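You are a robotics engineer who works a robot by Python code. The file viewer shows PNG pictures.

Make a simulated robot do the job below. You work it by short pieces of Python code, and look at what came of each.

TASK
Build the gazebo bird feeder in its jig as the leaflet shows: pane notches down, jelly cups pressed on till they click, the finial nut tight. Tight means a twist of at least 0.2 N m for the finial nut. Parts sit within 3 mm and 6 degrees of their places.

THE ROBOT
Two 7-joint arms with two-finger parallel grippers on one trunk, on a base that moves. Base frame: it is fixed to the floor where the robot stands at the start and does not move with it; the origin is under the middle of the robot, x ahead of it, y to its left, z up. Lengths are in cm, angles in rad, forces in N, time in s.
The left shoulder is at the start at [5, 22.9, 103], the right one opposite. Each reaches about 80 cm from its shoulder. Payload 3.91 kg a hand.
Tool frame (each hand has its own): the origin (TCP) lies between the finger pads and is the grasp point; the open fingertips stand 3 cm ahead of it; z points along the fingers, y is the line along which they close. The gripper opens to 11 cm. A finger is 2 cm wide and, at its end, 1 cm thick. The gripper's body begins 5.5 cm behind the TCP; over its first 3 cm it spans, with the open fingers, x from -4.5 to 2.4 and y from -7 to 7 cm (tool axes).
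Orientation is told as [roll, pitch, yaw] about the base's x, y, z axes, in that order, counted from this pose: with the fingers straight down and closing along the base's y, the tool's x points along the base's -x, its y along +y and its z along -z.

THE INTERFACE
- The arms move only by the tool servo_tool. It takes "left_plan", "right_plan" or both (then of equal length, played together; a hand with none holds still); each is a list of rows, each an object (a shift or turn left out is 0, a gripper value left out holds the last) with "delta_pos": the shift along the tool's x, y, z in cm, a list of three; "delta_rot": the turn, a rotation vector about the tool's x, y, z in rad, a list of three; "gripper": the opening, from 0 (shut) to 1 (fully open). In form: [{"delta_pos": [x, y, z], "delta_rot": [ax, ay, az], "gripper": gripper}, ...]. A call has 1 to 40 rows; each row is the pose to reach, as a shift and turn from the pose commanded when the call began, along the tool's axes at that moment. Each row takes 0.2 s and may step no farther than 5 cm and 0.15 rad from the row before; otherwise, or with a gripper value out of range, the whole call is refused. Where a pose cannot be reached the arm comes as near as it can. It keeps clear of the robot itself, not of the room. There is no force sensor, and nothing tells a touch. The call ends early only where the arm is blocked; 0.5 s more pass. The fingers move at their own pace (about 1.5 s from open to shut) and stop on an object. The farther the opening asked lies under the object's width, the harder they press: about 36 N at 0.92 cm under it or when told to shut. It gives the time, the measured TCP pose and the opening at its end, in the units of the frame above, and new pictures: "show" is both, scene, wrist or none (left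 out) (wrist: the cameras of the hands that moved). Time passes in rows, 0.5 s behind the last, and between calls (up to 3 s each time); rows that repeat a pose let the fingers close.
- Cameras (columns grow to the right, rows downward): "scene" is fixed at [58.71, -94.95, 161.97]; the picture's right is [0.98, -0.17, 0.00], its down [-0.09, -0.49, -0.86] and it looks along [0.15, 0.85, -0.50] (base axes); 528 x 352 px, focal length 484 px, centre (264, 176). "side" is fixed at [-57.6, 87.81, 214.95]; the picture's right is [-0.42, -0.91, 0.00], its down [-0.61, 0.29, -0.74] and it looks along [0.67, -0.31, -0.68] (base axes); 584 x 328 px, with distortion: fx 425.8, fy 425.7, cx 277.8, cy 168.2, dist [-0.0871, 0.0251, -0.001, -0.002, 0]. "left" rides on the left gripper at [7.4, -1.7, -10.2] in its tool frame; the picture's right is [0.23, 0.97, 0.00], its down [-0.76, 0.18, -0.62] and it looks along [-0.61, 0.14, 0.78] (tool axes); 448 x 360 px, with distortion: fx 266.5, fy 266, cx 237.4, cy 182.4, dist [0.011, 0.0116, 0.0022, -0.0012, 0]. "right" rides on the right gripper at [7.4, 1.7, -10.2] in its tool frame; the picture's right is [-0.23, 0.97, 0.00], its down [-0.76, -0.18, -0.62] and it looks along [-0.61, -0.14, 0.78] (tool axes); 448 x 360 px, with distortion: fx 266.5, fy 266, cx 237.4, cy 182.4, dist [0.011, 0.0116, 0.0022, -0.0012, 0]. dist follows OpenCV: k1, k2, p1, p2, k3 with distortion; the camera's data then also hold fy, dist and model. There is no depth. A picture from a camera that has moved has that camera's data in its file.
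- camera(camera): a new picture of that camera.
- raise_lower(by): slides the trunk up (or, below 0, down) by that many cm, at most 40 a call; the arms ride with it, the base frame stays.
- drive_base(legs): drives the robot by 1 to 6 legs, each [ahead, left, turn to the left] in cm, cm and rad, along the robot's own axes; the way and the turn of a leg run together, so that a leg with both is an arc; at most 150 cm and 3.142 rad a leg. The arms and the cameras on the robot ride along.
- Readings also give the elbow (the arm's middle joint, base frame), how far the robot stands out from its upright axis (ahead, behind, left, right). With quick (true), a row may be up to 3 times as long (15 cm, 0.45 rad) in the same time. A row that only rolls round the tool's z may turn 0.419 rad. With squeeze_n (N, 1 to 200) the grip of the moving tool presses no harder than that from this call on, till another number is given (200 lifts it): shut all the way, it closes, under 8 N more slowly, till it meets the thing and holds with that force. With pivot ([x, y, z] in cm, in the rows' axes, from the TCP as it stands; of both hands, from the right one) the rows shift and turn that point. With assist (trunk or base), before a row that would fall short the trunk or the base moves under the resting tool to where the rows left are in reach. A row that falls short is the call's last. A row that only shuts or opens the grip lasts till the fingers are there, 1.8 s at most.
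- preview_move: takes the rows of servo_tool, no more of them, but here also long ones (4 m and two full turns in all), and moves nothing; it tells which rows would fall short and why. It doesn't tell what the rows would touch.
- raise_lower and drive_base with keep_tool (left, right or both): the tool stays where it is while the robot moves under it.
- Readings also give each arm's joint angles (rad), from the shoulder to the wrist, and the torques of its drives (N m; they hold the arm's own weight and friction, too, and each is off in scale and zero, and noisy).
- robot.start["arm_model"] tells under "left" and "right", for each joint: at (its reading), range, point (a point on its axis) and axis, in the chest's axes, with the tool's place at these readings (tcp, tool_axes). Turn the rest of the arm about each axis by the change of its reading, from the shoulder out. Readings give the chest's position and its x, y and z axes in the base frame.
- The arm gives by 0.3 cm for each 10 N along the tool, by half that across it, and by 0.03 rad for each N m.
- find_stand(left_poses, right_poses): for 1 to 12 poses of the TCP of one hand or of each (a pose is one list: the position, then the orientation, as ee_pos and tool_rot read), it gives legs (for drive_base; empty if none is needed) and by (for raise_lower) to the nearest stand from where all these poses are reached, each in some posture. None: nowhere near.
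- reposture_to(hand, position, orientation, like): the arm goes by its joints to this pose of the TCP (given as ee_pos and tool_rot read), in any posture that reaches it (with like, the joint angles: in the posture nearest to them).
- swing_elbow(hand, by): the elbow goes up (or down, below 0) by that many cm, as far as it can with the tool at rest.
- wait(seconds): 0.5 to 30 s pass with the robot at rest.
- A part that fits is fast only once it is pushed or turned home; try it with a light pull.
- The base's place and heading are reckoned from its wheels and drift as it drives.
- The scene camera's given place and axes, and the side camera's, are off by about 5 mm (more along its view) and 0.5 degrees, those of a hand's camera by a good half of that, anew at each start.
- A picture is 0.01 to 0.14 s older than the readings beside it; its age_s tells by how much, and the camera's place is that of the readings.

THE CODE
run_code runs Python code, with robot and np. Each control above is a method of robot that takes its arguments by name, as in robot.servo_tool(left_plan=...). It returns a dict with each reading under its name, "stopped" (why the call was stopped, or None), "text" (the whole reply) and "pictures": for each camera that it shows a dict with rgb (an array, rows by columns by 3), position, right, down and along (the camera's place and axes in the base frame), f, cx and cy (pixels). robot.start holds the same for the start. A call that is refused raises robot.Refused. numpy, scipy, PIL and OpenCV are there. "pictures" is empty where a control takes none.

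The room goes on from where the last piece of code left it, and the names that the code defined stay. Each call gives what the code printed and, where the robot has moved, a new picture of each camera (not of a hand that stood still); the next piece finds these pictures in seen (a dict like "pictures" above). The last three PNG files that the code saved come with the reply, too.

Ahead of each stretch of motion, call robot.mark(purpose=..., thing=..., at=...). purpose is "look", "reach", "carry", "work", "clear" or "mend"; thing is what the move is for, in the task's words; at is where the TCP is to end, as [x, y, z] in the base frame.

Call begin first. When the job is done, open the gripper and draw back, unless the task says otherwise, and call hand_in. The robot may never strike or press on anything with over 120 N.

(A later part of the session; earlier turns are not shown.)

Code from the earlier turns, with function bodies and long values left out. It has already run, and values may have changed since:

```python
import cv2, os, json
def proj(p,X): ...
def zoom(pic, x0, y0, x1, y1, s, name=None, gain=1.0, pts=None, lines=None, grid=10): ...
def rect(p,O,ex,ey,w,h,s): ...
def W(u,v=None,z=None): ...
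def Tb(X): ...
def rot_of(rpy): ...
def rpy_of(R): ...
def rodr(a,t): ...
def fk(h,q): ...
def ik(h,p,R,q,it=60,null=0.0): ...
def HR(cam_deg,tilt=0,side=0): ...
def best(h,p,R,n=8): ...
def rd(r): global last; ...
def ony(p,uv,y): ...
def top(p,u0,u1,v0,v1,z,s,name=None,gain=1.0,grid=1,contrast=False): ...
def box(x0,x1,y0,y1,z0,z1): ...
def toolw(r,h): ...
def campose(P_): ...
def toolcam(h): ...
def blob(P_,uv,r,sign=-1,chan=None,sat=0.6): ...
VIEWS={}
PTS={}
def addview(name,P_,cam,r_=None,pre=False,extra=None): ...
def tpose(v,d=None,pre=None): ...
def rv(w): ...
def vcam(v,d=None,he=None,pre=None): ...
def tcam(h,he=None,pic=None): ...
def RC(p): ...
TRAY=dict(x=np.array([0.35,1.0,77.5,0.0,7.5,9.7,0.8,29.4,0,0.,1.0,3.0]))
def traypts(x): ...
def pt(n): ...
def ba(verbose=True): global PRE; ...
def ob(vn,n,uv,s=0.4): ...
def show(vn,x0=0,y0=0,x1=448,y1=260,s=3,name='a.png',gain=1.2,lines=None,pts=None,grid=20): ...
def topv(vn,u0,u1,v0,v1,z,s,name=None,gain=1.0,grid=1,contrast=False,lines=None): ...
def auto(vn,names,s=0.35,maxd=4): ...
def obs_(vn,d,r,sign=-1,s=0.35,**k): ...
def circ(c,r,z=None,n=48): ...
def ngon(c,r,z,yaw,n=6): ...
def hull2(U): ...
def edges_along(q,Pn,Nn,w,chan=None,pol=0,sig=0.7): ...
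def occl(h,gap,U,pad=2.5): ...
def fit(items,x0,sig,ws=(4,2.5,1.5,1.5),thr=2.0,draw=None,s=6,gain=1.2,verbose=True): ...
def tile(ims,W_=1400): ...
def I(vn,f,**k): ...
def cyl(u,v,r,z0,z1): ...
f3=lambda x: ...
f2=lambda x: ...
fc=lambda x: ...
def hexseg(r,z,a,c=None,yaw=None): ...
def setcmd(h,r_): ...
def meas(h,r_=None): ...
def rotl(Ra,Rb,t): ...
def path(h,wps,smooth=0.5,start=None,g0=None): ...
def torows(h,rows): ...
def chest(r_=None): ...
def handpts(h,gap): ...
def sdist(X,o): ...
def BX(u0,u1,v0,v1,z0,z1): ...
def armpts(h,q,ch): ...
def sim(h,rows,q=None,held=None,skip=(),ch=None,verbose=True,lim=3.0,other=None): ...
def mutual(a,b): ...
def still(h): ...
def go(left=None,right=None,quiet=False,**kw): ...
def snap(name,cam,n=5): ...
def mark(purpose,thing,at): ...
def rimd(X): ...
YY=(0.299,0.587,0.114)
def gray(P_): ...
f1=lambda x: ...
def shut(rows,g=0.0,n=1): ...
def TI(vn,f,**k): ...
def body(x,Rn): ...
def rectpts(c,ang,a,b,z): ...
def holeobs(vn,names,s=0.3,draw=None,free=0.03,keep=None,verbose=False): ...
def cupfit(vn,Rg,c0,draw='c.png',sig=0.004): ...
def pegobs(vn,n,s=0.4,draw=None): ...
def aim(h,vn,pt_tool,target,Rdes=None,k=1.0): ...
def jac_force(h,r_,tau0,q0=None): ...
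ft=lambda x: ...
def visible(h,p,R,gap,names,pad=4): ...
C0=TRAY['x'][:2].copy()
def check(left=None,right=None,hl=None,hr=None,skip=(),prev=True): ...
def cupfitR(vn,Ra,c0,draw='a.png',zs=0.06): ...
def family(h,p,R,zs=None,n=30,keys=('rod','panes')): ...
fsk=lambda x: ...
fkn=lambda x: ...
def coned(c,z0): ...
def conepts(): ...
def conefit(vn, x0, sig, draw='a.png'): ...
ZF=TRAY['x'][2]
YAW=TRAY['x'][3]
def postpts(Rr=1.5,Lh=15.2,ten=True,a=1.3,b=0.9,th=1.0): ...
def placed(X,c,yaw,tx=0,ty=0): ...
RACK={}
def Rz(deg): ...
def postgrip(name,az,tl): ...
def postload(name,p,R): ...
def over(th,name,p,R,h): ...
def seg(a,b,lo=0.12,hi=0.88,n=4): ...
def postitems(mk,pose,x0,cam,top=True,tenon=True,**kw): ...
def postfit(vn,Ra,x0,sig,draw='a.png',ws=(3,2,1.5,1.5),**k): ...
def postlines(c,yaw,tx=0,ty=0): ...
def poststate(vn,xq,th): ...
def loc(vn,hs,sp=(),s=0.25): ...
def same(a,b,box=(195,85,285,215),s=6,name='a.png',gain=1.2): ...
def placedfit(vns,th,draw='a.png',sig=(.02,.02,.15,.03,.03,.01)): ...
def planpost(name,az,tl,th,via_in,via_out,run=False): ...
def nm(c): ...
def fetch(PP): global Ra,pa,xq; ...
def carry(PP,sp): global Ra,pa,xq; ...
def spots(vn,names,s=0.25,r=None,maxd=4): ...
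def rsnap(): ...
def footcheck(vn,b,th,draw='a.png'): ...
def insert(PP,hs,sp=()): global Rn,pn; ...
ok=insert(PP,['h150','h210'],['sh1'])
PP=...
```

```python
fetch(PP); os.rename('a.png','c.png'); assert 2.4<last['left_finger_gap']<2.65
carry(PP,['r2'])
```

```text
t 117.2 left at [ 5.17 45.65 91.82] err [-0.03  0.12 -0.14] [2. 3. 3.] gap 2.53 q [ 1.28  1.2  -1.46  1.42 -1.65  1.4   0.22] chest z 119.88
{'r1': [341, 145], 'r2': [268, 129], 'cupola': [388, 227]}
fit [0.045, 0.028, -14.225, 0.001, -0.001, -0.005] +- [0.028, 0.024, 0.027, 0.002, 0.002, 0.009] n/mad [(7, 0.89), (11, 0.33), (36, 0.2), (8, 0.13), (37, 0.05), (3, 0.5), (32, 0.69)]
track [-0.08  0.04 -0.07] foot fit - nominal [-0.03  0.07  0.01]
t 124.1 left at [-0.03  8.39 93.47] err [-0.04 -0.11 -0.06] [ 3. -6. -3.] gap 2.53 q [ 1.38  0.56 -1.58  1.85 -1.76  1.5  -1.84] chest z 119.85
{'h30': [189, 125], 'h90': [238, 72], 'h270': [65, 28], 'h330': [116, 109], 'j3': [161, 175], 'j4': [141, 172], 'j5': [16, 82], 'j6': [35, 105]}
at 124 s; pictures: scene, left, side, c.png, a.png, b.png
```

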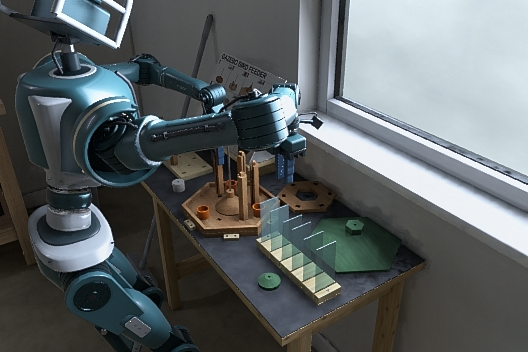

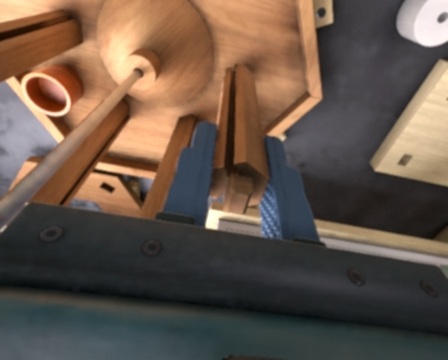

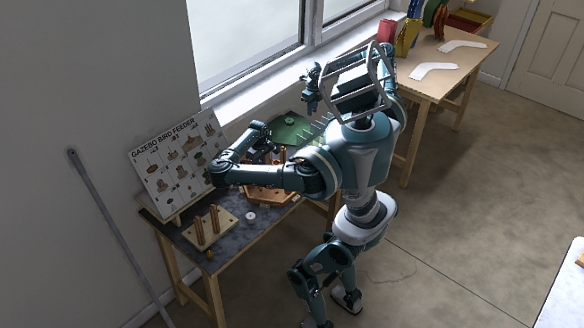

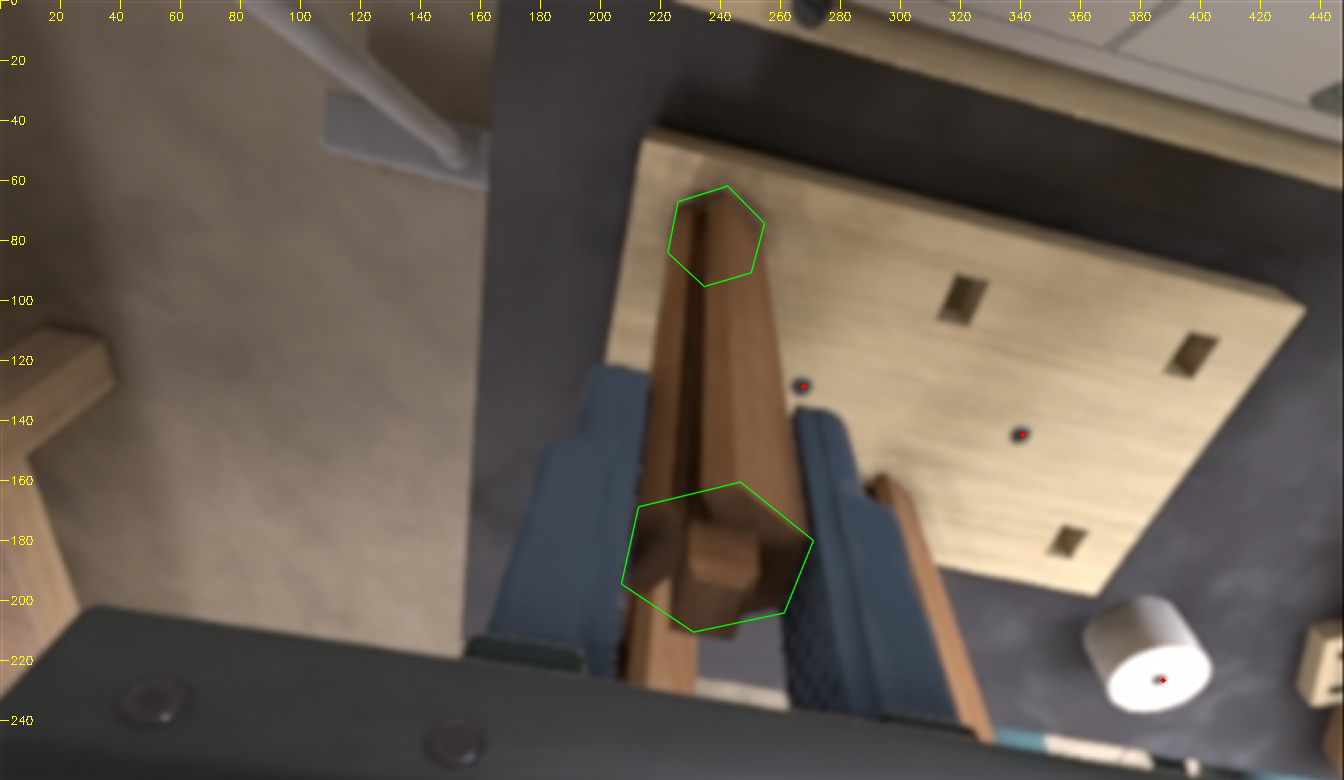

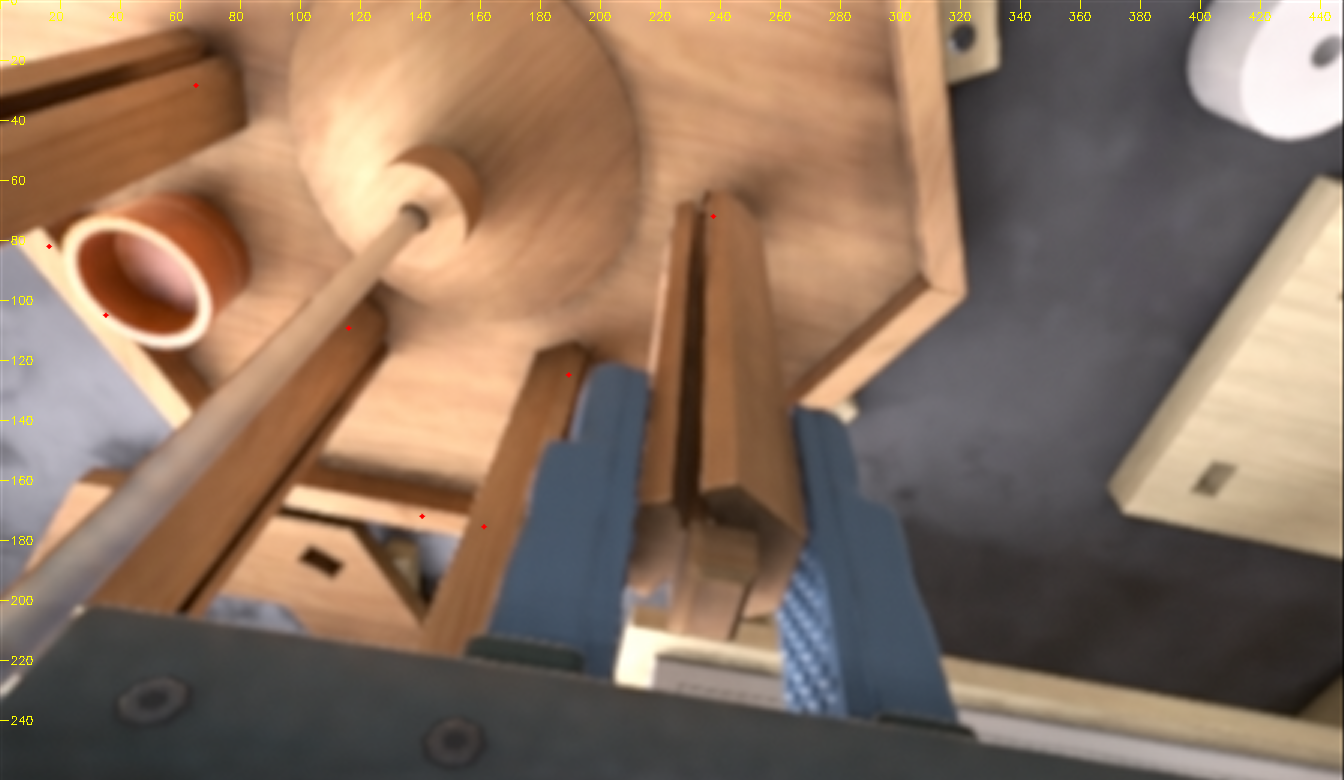

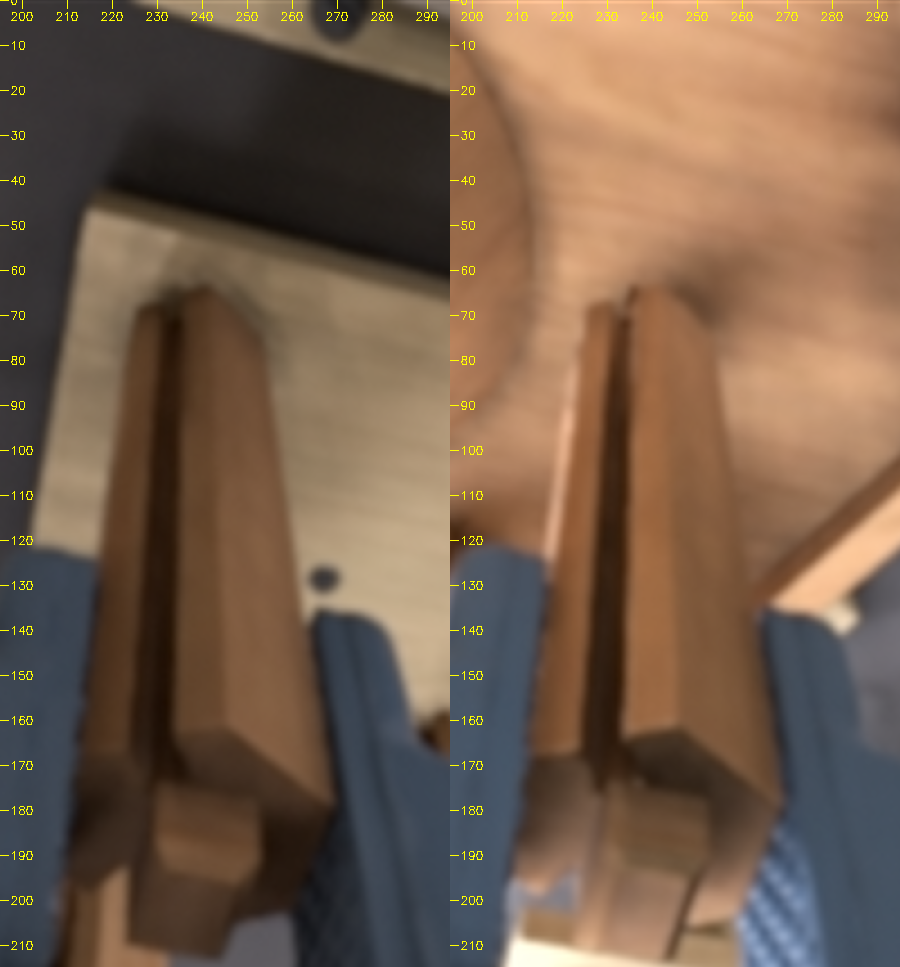

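```python
_tp=traypts
def traypts(x):
    o=_tp(x)
    for a in (60,180,300): o['c%d'%a]=np.r_[o['p%d'%a][:2],x[2]+3.0]
    for a in range(30,360,60):
        t=np.radians(a)+x[3]; o['ro%d'%a]=np.array([x[0]+15.59*np.cos(t),x[1]+15.59*np.sin(t),x[2]+1.5]); o['ri%d'%a]=np.array([x[0]+14.43*np.cos(t),x[1]+14.43*np.sin(t),x[2]+1.5])
    return o
def circobs(vn,n,s=0.35,keep=None,draw=None):
    X=pt(n)
    its=[I(vn,lambda x:circ(x,1.2,X[2]),thr=2,keep=keep)] if n=='knob' else [I(vn,lambda x:circ(x,1.58,X[2]),chan=YY,pol=1,thr=1.5,keep=keep),I(vn,lambda x:circ(x,1.9,X[2]),thr=2,keep=keep)]
    x=fit(its,X[:2],[.3,.3],ws=(3,2,1.5,1.5),verbose=False,draw=draw); ob(vn,n,proj(vcam(vn),[x[0],x[1],X[2]])[0],s); return x-X[:2]
def rackobs(vn,names,s=0.3):
    for k in names:
        n='q'+k; PTS.setdefault(n,RACK[k].copy()); X=pt(n)
        x=fit([I(vn,lambda x:rectpts(x,YAW,x[2],x[3],X[2]),chan=YY,pol=1,thr=1.5)],[X[0],X[1],1.48,1.08],[.3,.3,.05,.05],ws=(3,2,1.5),verbose=False); ob(vn,n,proj(vcam(vn),[x[0],x[1],X[2]])[0],s)
PTS['knob']=np.r_[C0,ZF+6.1]
for vn in ('R30','L32','L38','L43','L47'): print(vn,'knob',circobs(vn,'knob',0.45))
for vn,n in (('L32','c300'),('L32','c180'),('R29','c60'),('R29','c180'),('R31','c300'),('R31','c180'),('L38','c60'),('L47','c300')): print(vn,n,circobs(vn,n,0.4))
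rackobs('L42',['pb1']); rackobs('L46',['pb1','pb2','pf1']); rackobs('L47',['pb1']); spots('L46',['r1','cupola'],0.3)
holeobs('L47',['g150'],0.3,free=0.1); obs_('L47',dict(cupola=(442,16.7)),0,s=0.8)
ba(); print({k:PTS['q'+k]-RACK[k] for k in ('pb1','pb2','pf1')},PTS['knob'])
pa,Ra=tpose(VIEWS['L46']); xq=np.r_[RACK['pb3']-pa,0,0,YAW]; xf=postfit('L46',Ra,xq,[.15,.15,.03,.005,.005,.01],draw=None,ws=(2.5,1.5,1.5)); print(xf[:3]-xq[:3])
poststate('L47',xq,90)
show('L47',name='a.png',pts=[pt(n) for n in ('knob','c300','ro90','ri90','qpb1','g150','cupola')])
```

```text
R30 knob [-0.07 -0.07]
L32 knob [-0.08 -0.03]
L38 knob [-0.13 -0.03]
L43 knob [-0.02 -0.01]
L47 knob [-0.07  0.08]
L32 c300 [0.01 0.  ]
L32 c180 [-0.01  0.01]
R29 c60 [ 0.01 -0.01]
R29 c180 [ 0.02 -0.01]
R31 c300 [0.01 0.01]
R31 c180 [ 0.   -0.01]
L38 c60 [-0.01 -0.03]
L47 c300 [0.05 0.07]
rms 0.45
left [ 0.12 -0.03  0.1   0.41 -0.76 -2.6 ] +- [0.02 0.02 0.03 0.79 0.94 0.69]
right [ 0.25 -0.08 -0.35 -1.56  2.48 -2.15] +- [0.02 0.02 0.03 0.66 0.82 0.69]
scene [ 0.31 -0.21 -0.03  9.53  8.37  1.21] +- [0.33 0.3  0.46 2.71 2.73 1.92]
side [ 0.25 -0.24 -0.74  3.59  1.48  4.31] +- [0.69 0.68 0.81 4.03 4.03 3.3 ]
pre [-0.05, 0.102, -0.0]
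tray [-0.123, 1.048, 77.593, -0.007, 7.508, 9.807, 0.67, 29.145, 0.027, 0.001, 0.988, 2.998] 
  +- [0.015, 0.015, 0.033, 0.001, 0.008, 0.015, 0.047, 0.107, 0.039, 0.039, 0.013, 0.03]
L37 {'j2': [0.2, -1.5]}
{'pb1': array([-0.02,  0.02,  0.04]), 'pb2': array([-0.04, -0.01,  0.02]), 'pf1': array([-0.02,  0.01,  0.01])} [-0.17  1.1  83.59]
fit [0.034, 0.023, -14.27, 0.001, -0.002, -0.004] +- [0.028, 0.024, 0.027, 0.002, 0.002, 0.009] n/mad [(7, 0.87), (10, 0.25), (36, 0.26), (8, 0.13), (37, 0.07), (4, 0.64), (32, 0.73)]
[-0.01  0.04  0.02]
L47 foot-hole [ 0.11 -0.04  1.66] rot mrad [ 0.9 -5.7 -1.3] track [-0.01 -0.03  0.01]
at 124 s; pictures: a.png
```

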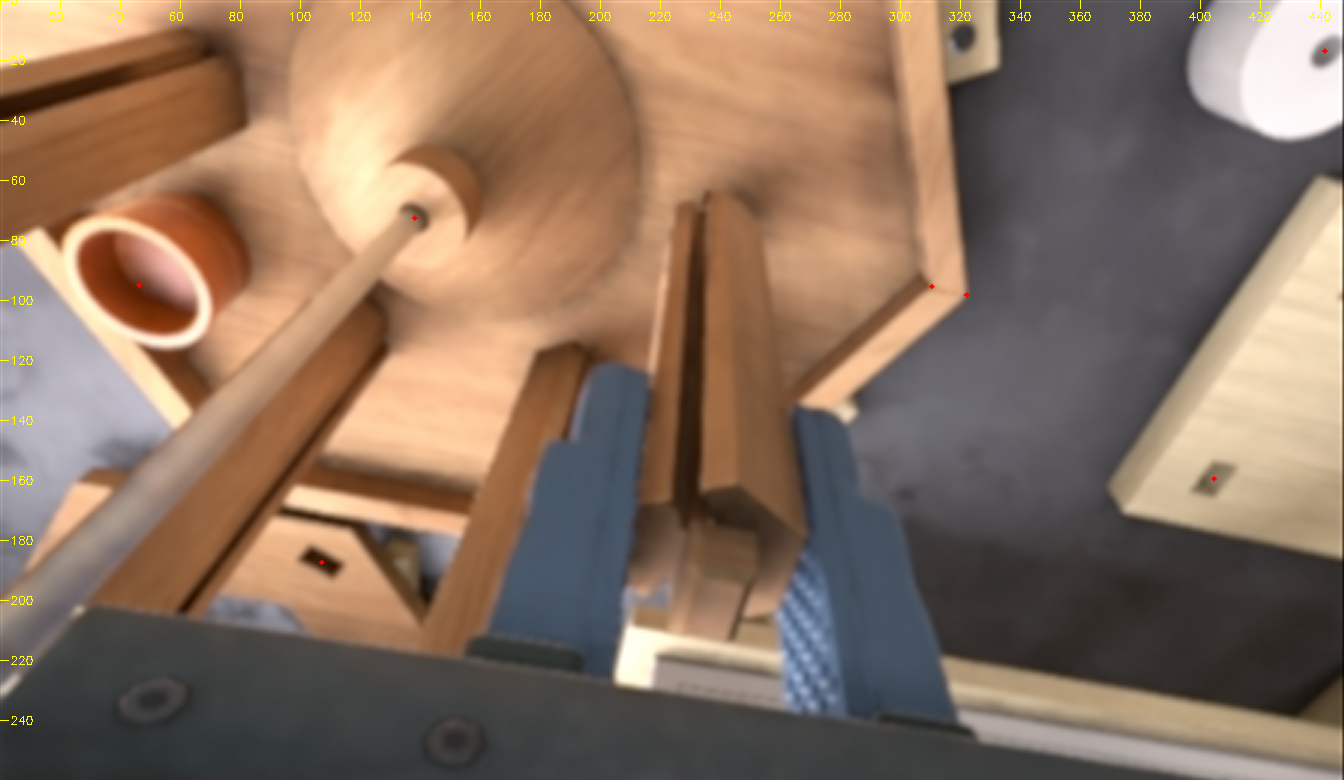

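```python
ZF=TRAY['x'][2]
def loc(vn,hs,sp=(),s=0.25):
    v=VIEWS[vn]; vis=visible(v['cam'],*tpose(v),v['gap'],list(hs)+list(sp),5)
    holeobs(vn,[n for n in hs if n in vis and n[0]=='h'],s); holeobs(vn,[n for n in hs if n in vis and n[0]=='g'],0.3,free=0.1)
    rackobs(vn,[n[1:] for n in hs if n in vis and n[0]=='q'])
    for n in hs:
        if n in vis and n[0] in 'ck': circobs(vn,n,0.4)
    spots(vn,[n for n in sp if n in vis],0.35); ba(False)
xq[:2]+=[-0.02,0.02]
ok=insert(PP,['c300','knob','qpb1','g150']); print(ok)
if ok:
    PP=planpost('pf2',240,0,210,[((-1,18,100),HR(200,0))],
       lambda gp,Rgp,hp,Rh:[(gp+[-1,-5,7.5],None),((-10,16,gp[2]+7.5),HR(205,0)),(hp+[-2.5,4,6],Rh)])
```

```text
L47 foot-hole [ 0.13 -0.06  1.66] rot mrad [ 0.9 -5.7 -1.3] track [-0.01 -0.03  0.01]
t 125.3 left at [-0.    8.65 92.44] err [0.03 0.06 0.02] [-1. -3.  0.] gap 2.53 q [ 1.37  0.56 -1.59  1.84 -1.77  1.49 -1.85] chest z 119.85
L48 foot-hole [-0.04 -0.01  0.6 ] rot mrad [-2.4  2.9 -0.5] track [-0.01 -0.    0.06]
[-0.18 -0.61 -2.04]
t 126.3 left at [ 0.04  8.41 91.77] err [ 0.08 -0.18  0.3 ] [-0. -4. -2.] gap 2.53 q [ 1.35  0.56 -1.6   1.84 -1.78  1.48 -1.85] chest z 119.87
L49 foot-hole [-0.03 -0.04 -0.05] rot mrad [-3.1  1.  -0.9] track [-0.03 -0.03  0.36]
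[  0.04  -0.57 -10.3 ]
True
left 17 rows; ik err 0.00@0 margin(joint,row) (0.41, 6, 6) q [ 1.31  1.36 -1.56  1.92 -1.71  1.36 -1.52] elbow [-28.  52. 118.] 
   near: {'rod/hand': (1.9, 1), 'P90/hand': (0.5, 2), 'pf2/hand': (0.8, 16)}
   arms apart (25.4, 2)
   preview every row is in reach
left 20 rows; ik err 0.02@18 margin(joint,row) (0.2, 4, 8) q [ 1.36  0.24 -1.64  1.84 -1.81  1.51 -1.52] elbow [ -7.  27. 113.] 
   near: {'cupB/load': (0.8, 15), 'rod/hand': (2.1, 17), 'tray/load': (0.0, 18), 'cone2/load': (1.3, 18)}
   arms apart (15.0, 18)
at 127 s; pictures: scene, left, side, a.png
```

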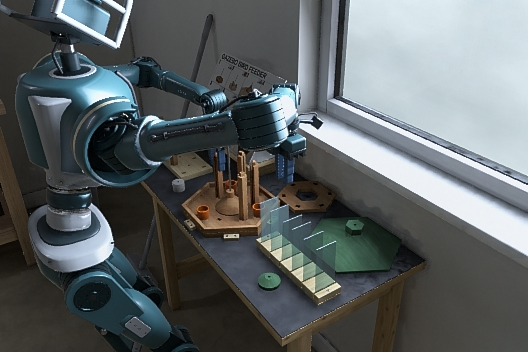

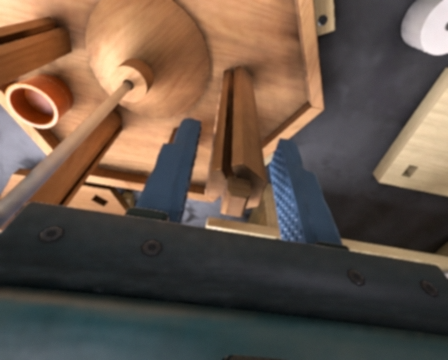

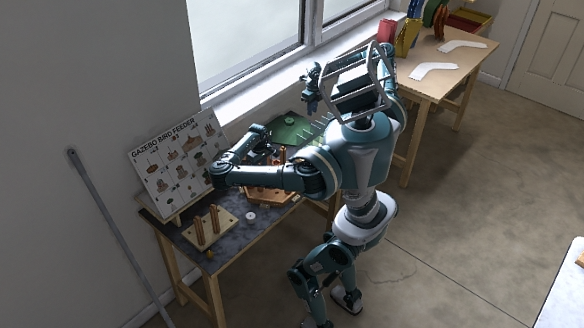

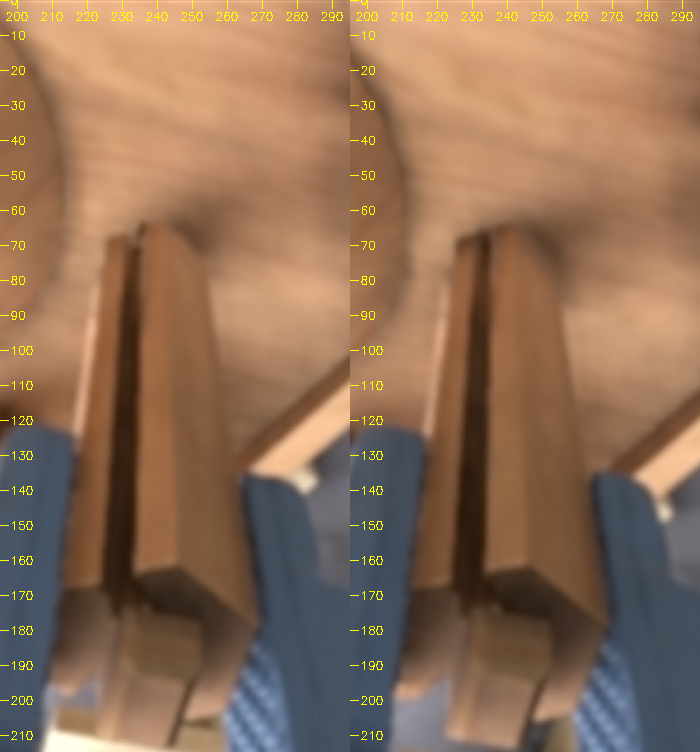

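```python
PP=planpost('pf2',240,0,210,[((-1,18,100),HR(200,0))],
       lambda gp,Rgp,hp,Rh:[(gp+[-1,-5,7.5],None),((-9,16,gp[2]+7.5),HR(205,0)),(hp+[-1.5,3,6],Rh),(hp+[0,0,3.5],Rh,dict(v=12))])
fetch(PP); os.rename('a.png','c.png'); assert 2.4<last['left_finger_gap']<2.65
vis=visible('left',*tpose(VIEWS[PP['vg']]),2.6,['r1','r2','qpf1','qpb1','qpb2']); print(vis); rackobs(PP['vg'],[n[1:] for n in vis if n[0]=='q'])
carry(PP,[n for n in vis if n[0]=='r'])
```

```text
left 17 rows; ik err 0.00@0 margin(joint,row) (0.41, 6, 6) q [ 1.31  1.36 -1.56  1.92 -1.71  1.36 -1.52] elbow [-28.  52. 118.] 
   near: {'rod/hand': (1.9, 1), 'P90/hand': (0.5, 2), 'pf2/hand': (0.8, 16)}
   arms apart (25.4, 2)
   preview every row is in reach
left 20 rows; ik err 0.01@1 margin(joint,row) (0.23, 4, 8) q [ 1.36  0.24 -1.64  1.84 -1.8   1.51 -1.52] elbow [ -7.  27. 113.] 
   near: {'rod/hand': (2.1, 15), 'cupB/load': (1.6, 16), 'tray/load': (0.0, 18), 'cone2/load': (1.3, 18)}
   arms apart (14.3, 15)
t 132.4 left at [-2.91 37.47 91.93] err [-0.04 -0.11 -0.03] [ 3.  4. -2.] gap 2.57 q [ 1.25  1.36 -1.49  1.92 -1.72  1.37 -1.52] chest z 119.85
{'r1': [175, 47]}
{'r1': [175, 47], 'qpb2': [155, 105]}
fit [0.045, -0.016, -14.29, -0.002, -0.004, -0.007] +- [0.017, 0.027, 0.027, 0.002, 0.002, 0.009] n/mad [(8, 0.04), (38, 0.1), (3, 0.91), (8, 0.39), (18, 0.24), (35, 0.46), (41, 0.3)]
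track [-0.05  0.03  0.  ] foot fit - nominal [-0.01  0.02  0.01]
t 136.6 left at [-6.56 -2.66 93.44] err [ 0.09 -0.06 -0.16] [ 1. -0.  0.] gap 2.57 q [ 1.39  0.24 -1.62  1.86 -1.77  1.53 -1.52] chest z 119.68
{'h90': [318, 154], 'h150': [310, 92], 'h210': [235, 74], 'h270': [188, 127], 'j1': [338, 198], 'j2': [323, 208], 'j3': [236, 226], 'j4': [220, 224], 'j5': [135, 161], 'j6': [145, 177], 'j7': [149, 29], 'j8': [135, 51]}
at 137 s; pictures: scene, left, side, c.png, a.png, b.png
```

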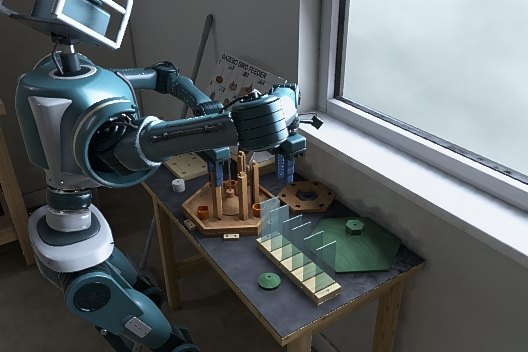

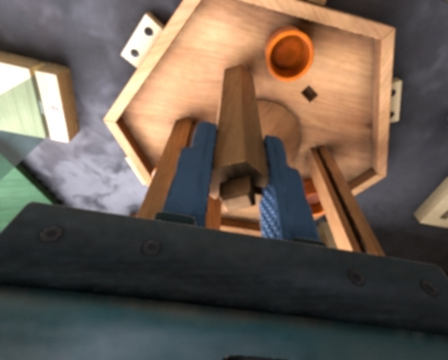

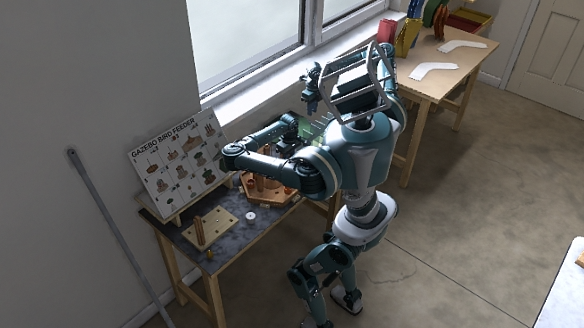

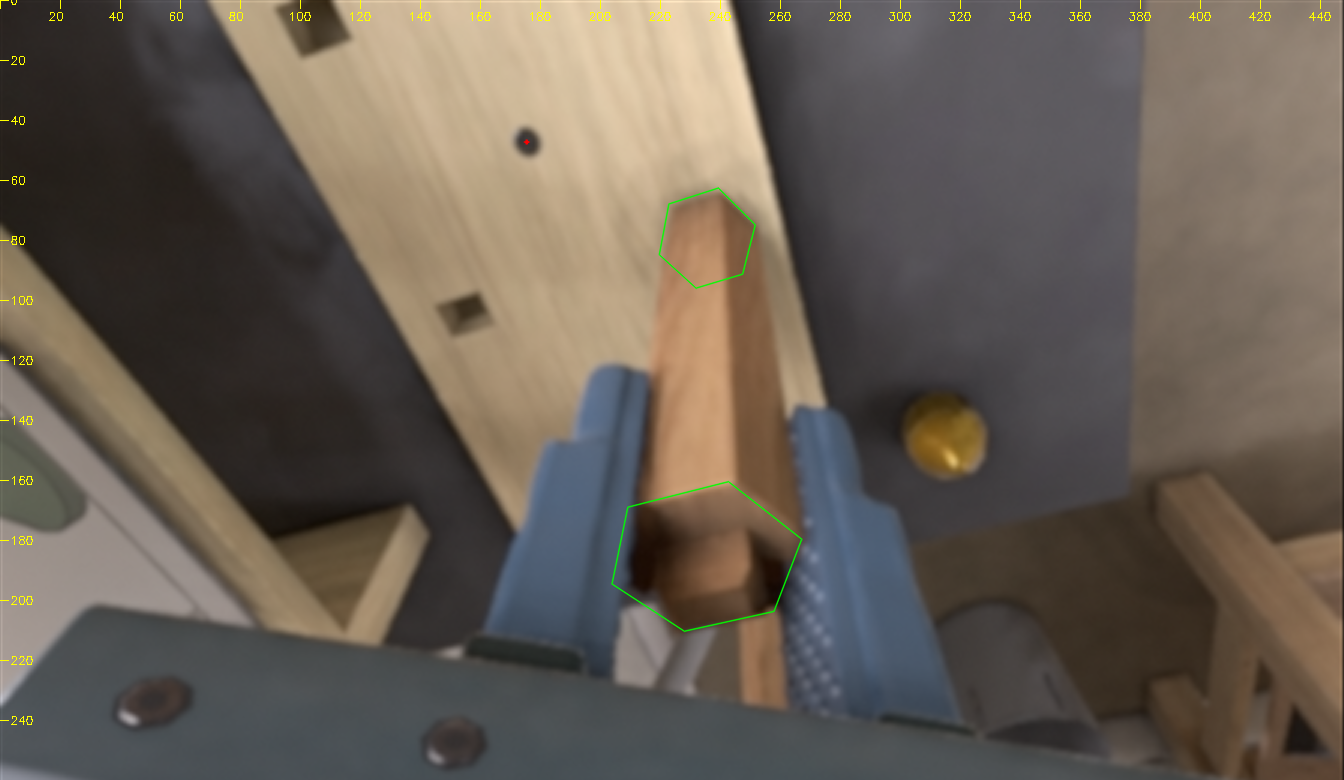

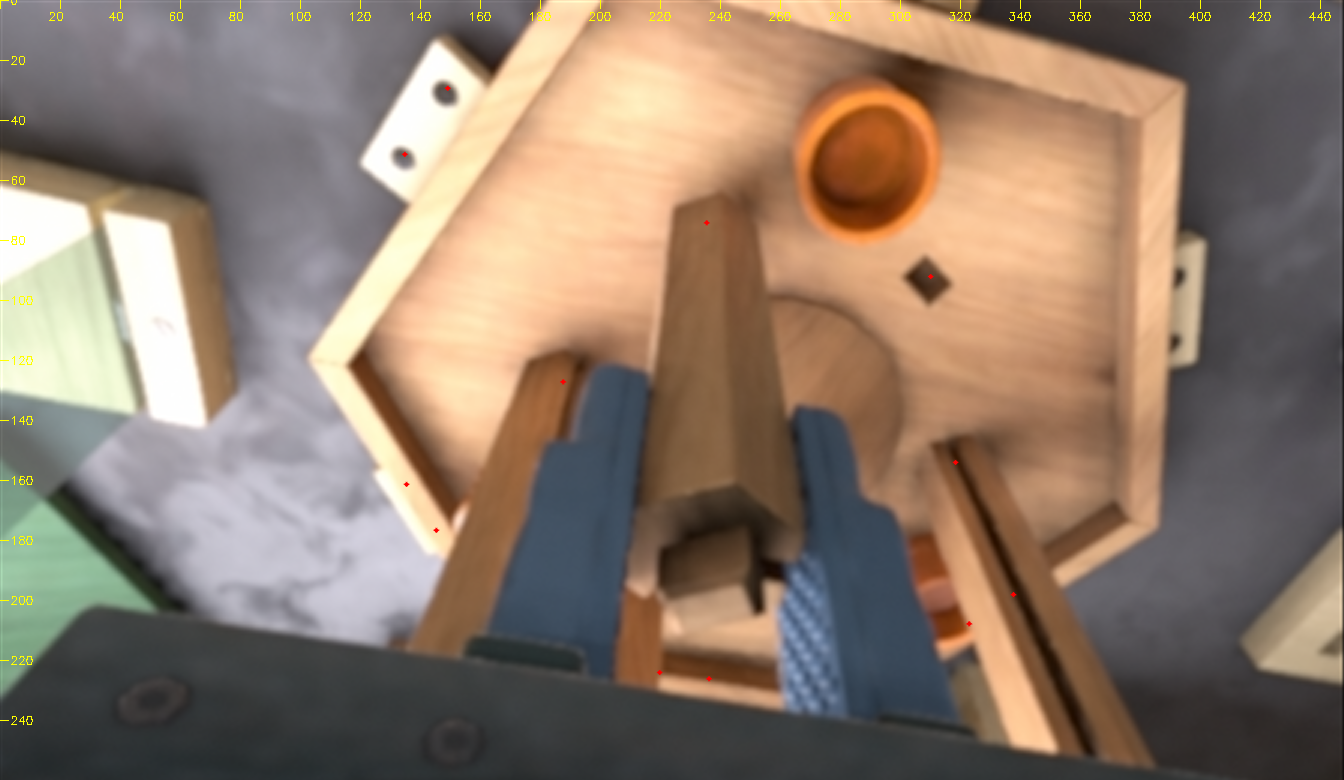

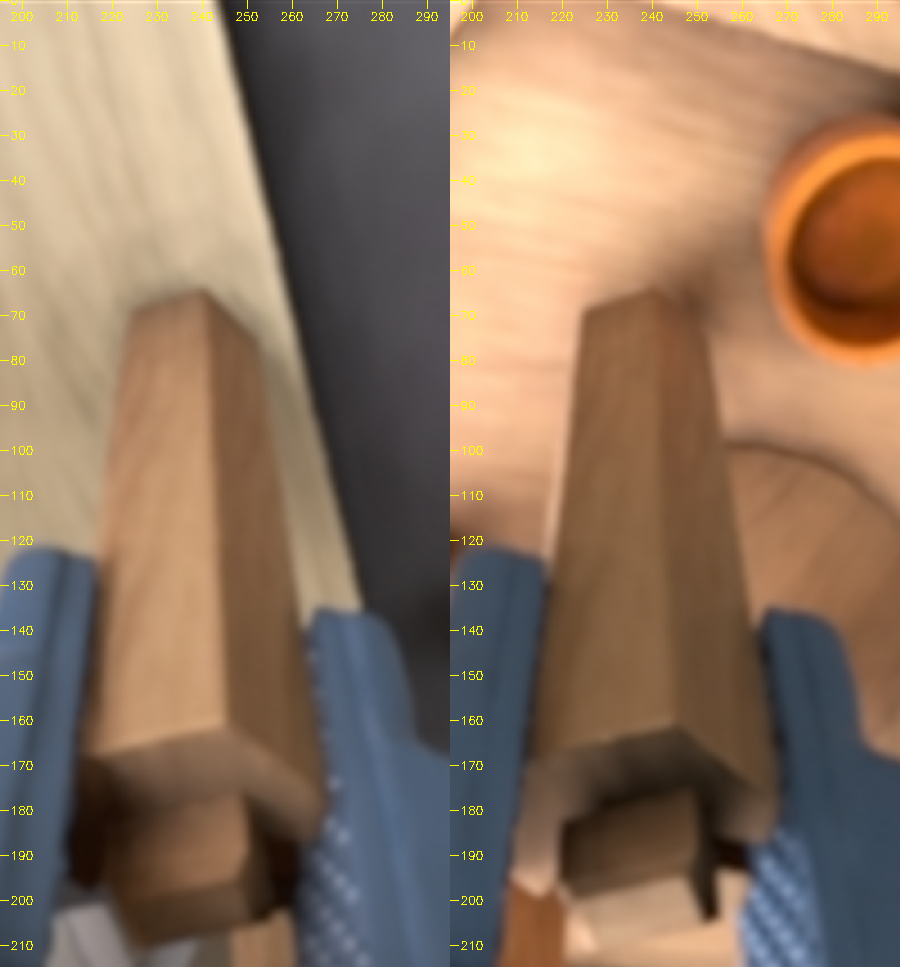

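```python
loc(PP['vh'],['h150','c180'],['j7','j8'])
ok=insert(PP,['h150','c180'],['j7','j8']); print(ok)
if ok:
    PP=planpost('pf3',300,0,150,[((-9,10,100),HR(200,0)),((-5,32,100.5),HR(275,0))],
       lambda gp,Rgp,hp,Rh:[(gp+[-0.5,-5,7.5],None),((-7,21,gp[2]+7.5),HR(215,0)),(hp+[-0.5,3,6],Rh),(hp+[0,0,3.5],Rh,dict(v=12))])
```

```text
L51 foot-hole [-0.1   0.08  1.5 ] rot mrad [ 0.1 -1.   0.2] track [-0.1   0.08 -0.19]
t 138.1 left at [-6.59 -2.68 92.51] err [-0.05  0.01 -0.14] [-1.  0.  1.] gap 2.57 q [ 1.38  0.24 -1.64  1.84 -1.78  1.52 -1.52] chest z 119.68
L52 foot-hole [ 0.01 -0.04  0.59] rot mrad [-0.9  0.7  0.4] track [-0.08  0.05 -0.15]
[ 0.63 -2.82  0.69]
t 139.1 left at [-6.63 -2.67 91.94] err [-0.09  0.01  0.24] [-1.  0.  1.] gap 2.57 q [ 1.37  0.23 -1.65  1.83 -1.79  1.51 -1.52] chest z 119.7
L53 foot-hole [ 0.06 -0.1  -0.01] rot mrad [-1.2  0.3 -0.1] track [-0.04 -0.    0.2 ]
[ 1.01 -4.58 -8.79]
True
left 25 rows; ik err 0.00@0 margin(joint,row) (0.25, 4, 8) q [ 1.31  1.45 -1.56  1.75 -1.65  1.33 -0.74] elbow [-31.  53. 118.] 
   near: {'rod/hand': (2.0, 2), 'P210/hand': (0.4, 2), 'pf3/hand': (0.8, 24)}
   arms apart (14.3, 2)
   preview every row is in reach
left 27 rows; ik err 0.01@1 margin(joint,row) (0.27, 4, 15) q [ 1.35  0.49 -1.63  2.01 -1.82  1.51 -1.6 ] elbow [ -9.  35. 113.] 
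   near: {'rod/hand': (2.0, 23), 'cupB/load': (1.6, 26), 'tray/load': (0.0, 25), 'cone2/load': (1.2, 25)}
   arms apart (21.7, 22)
at 140 s; pictures: scene, left, side, a.png
```

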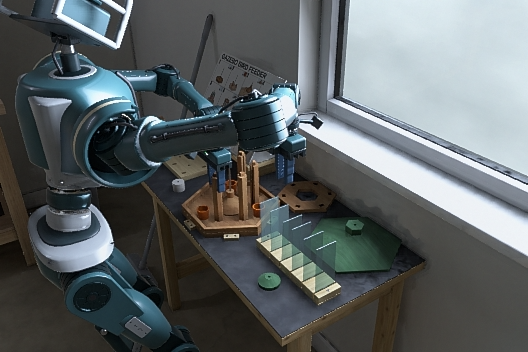

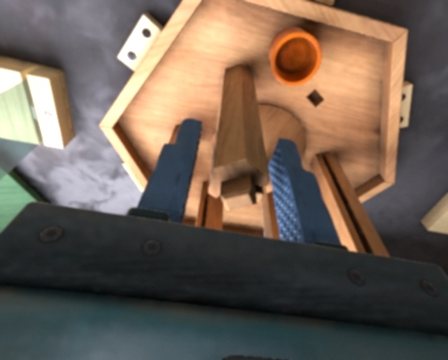

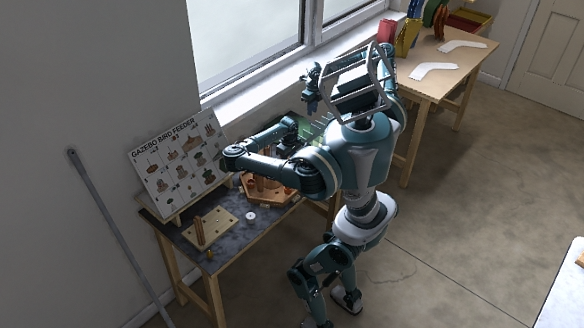

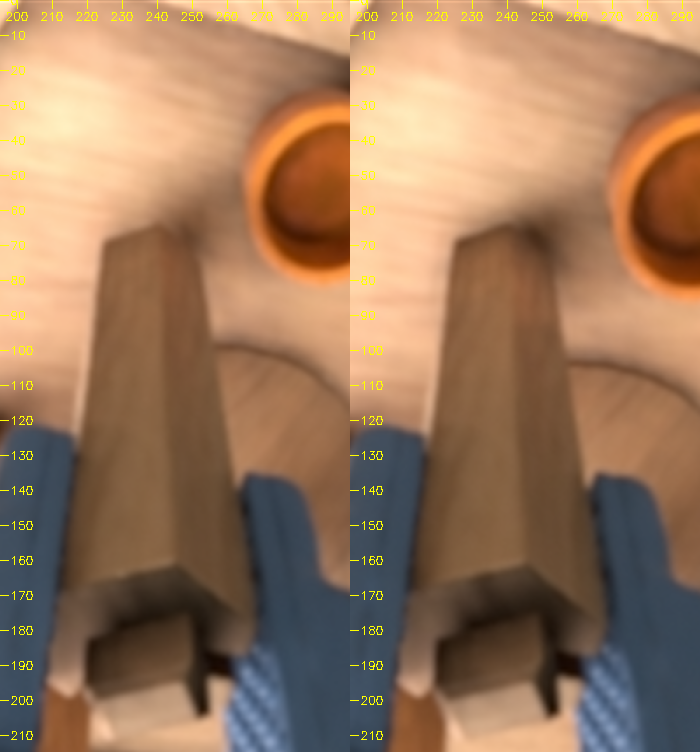

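```python
fetch(PP); os.rename('a.png','c.png'); assert 2.4<last['left_finger_gap']<2.65
vis=visible('left',*tpose(VIEWS[PP['vg']]),2.6,['r1','r2','qpf1','qpb1','qpb2']); print(vis); rackobs(PP['vg'],[n[1:] for n in vis if n[0]=='q'])
carry(PP,[n for n in vis if n[0]=='r'])
```

```text
t 146.2 left at [-2.92 45.56 91.77] err [-0.11 -0.02 -0.19] [ 0.  0. -1.] gap 2.56 q [ 1.21  1.45 -1.45  1.75 -1.66  1.34 -0.74] chest z 119.68
{}
{}
fit [0.084, -0.041, -14.166, 0.002, -0.004, -0.006] +- [0.025, 0.018, 0.028, 0.002, 0.002, 0.009] n/mad [(33, 0.66), (8, 0.17), (36, 0.3), (3, 0.35), (8, 0.33), (18, 0.56), (47, 0.56)]
track [-0.12  0.07 -0.09] foot fit - nominal [-0.04  0.03  0.04]
t 151.7 left at [-6.45  4.9  93.43] err [ 0.01 -0.01 -0.08] [-5.  1.  2.] gap 2.56 q [ 1.28  0.49 -1.52  2.02 -1.83  1.6  -1.62] chest z 119.92
{'h90': [257, 141], 'h150': [237, 74], 'h210': [155, 53], 'h270': [115, 111], 'h330': [151, 168], 'j5': [69, 148], 'j6': [82, 164], 'j8': [46, 27]}
at 152 s; pictures: scene, left, side, c.png, a.png, b.png
```

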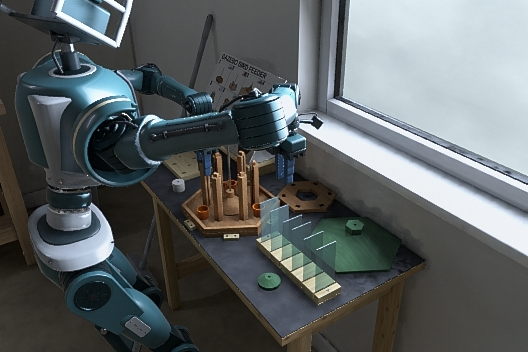

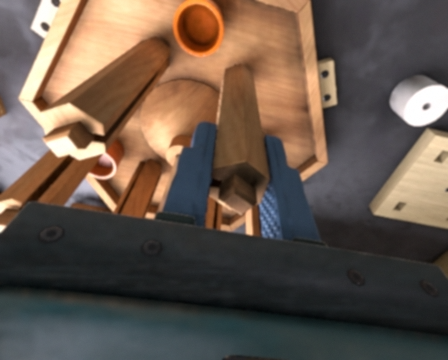

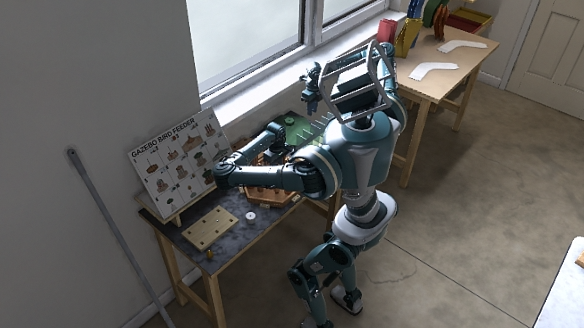

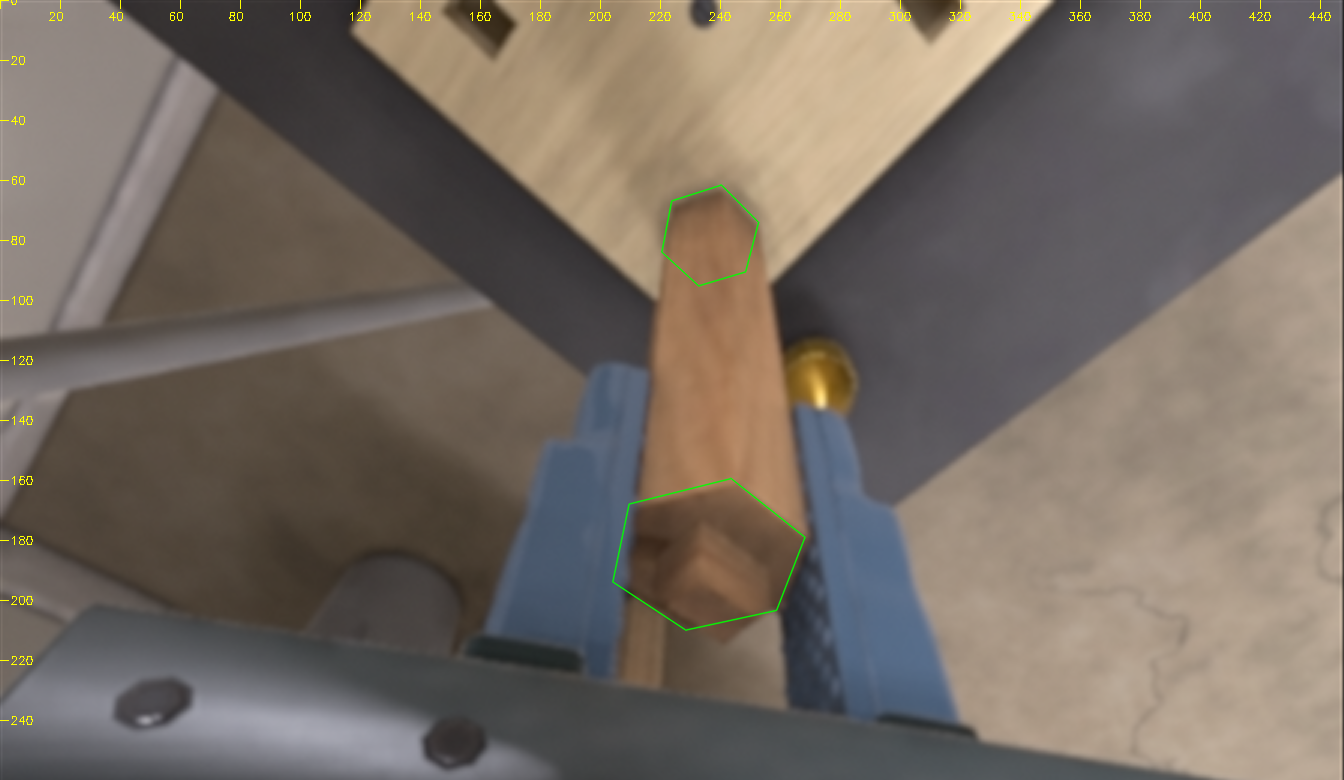

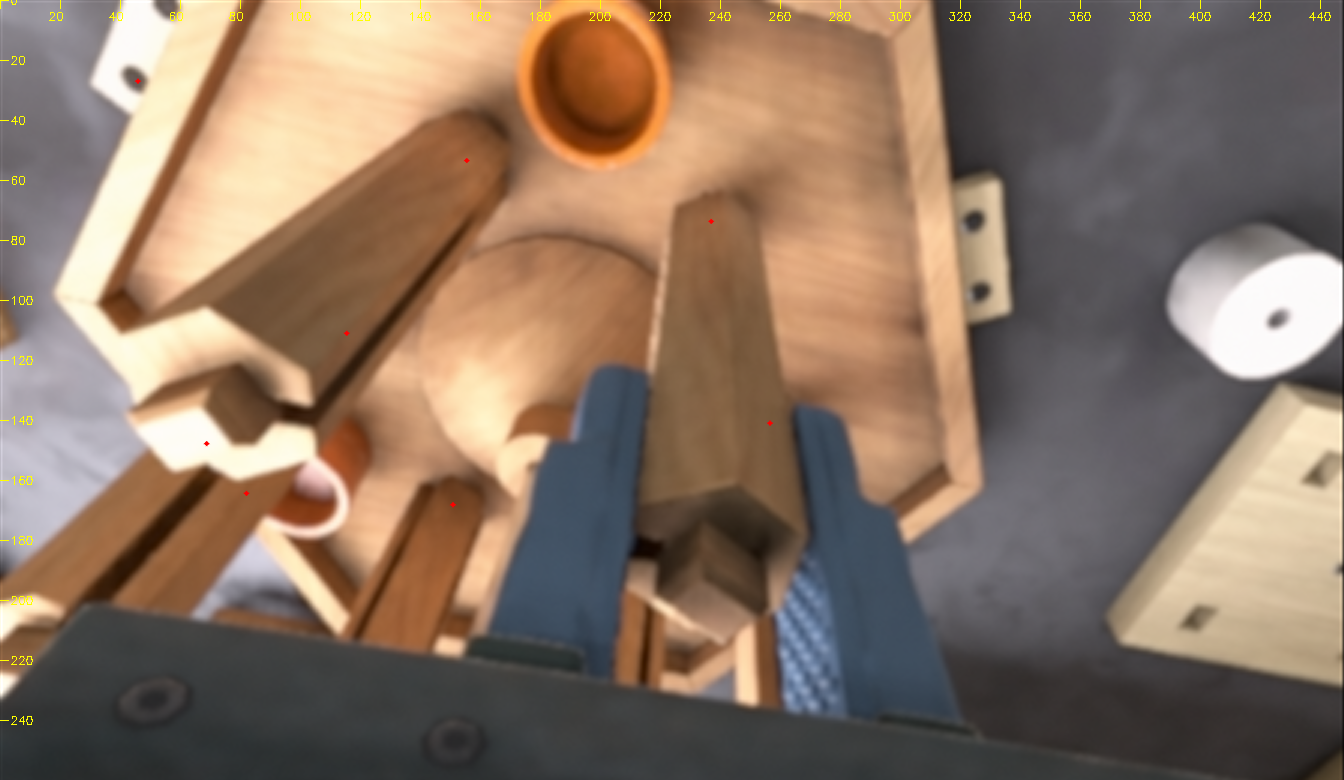

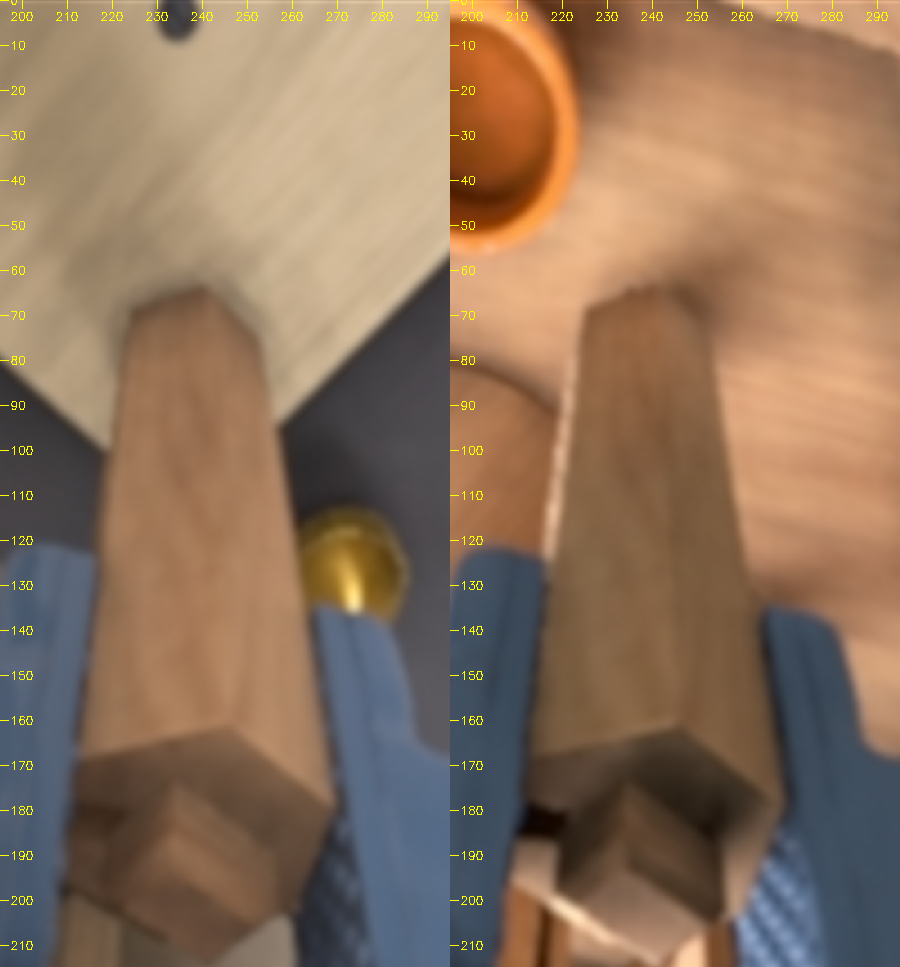

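```python
xq[:3]+=[-0.025,0.015,0.03]
loc(PP['vh'],['c180','qpb1'],['cupola'])
ok=insert(PP,['c180','qpb1'],['cupola']); print(ok)
vr=rsnap(); show(vr,130,0,448,150,4.3,name='b.png',pts=[])
```

```text
L55 foot-hole [ 0.03 -0.01  1.66] rot mrad [-5.5  1.2  0.9] track [ 0.02  0.05 -0.07]
t 153.0 left at [-6.39  4.8  92.34] err [ 0.13 -0.04 -0.07] [-1.  0.  4.] gap 2.56 q [ 1.27  0.48 -1.54  2.01 -1.86  1.59 -1.62] chest z 119.92
L56 foot-hole [-0.05  0.01  0.57] rot mrad [4.6 1.  1.8] track [-0.02 -0.01 -0.05]
[-0.7   0.92 -2.02]
t 154.0 left at [-6.53  4.71 91.72] err [-0.02 -0.13  0.26] [1. 3. 4.] gap 2.56 q [ 1.26  0.48 -1.55  2.   -1.87  1.58 -1.62] chest z 119.81
L57 foot-hole [-0.06 -0.    0.01] rot mrad [5.8 1.3 1.7] track [-0.02 -0.04  0.34]
[  2.39  -2.93 -12.3 ]
True
at 155 s; pictures: scene, left, side, a.png, b.png
```

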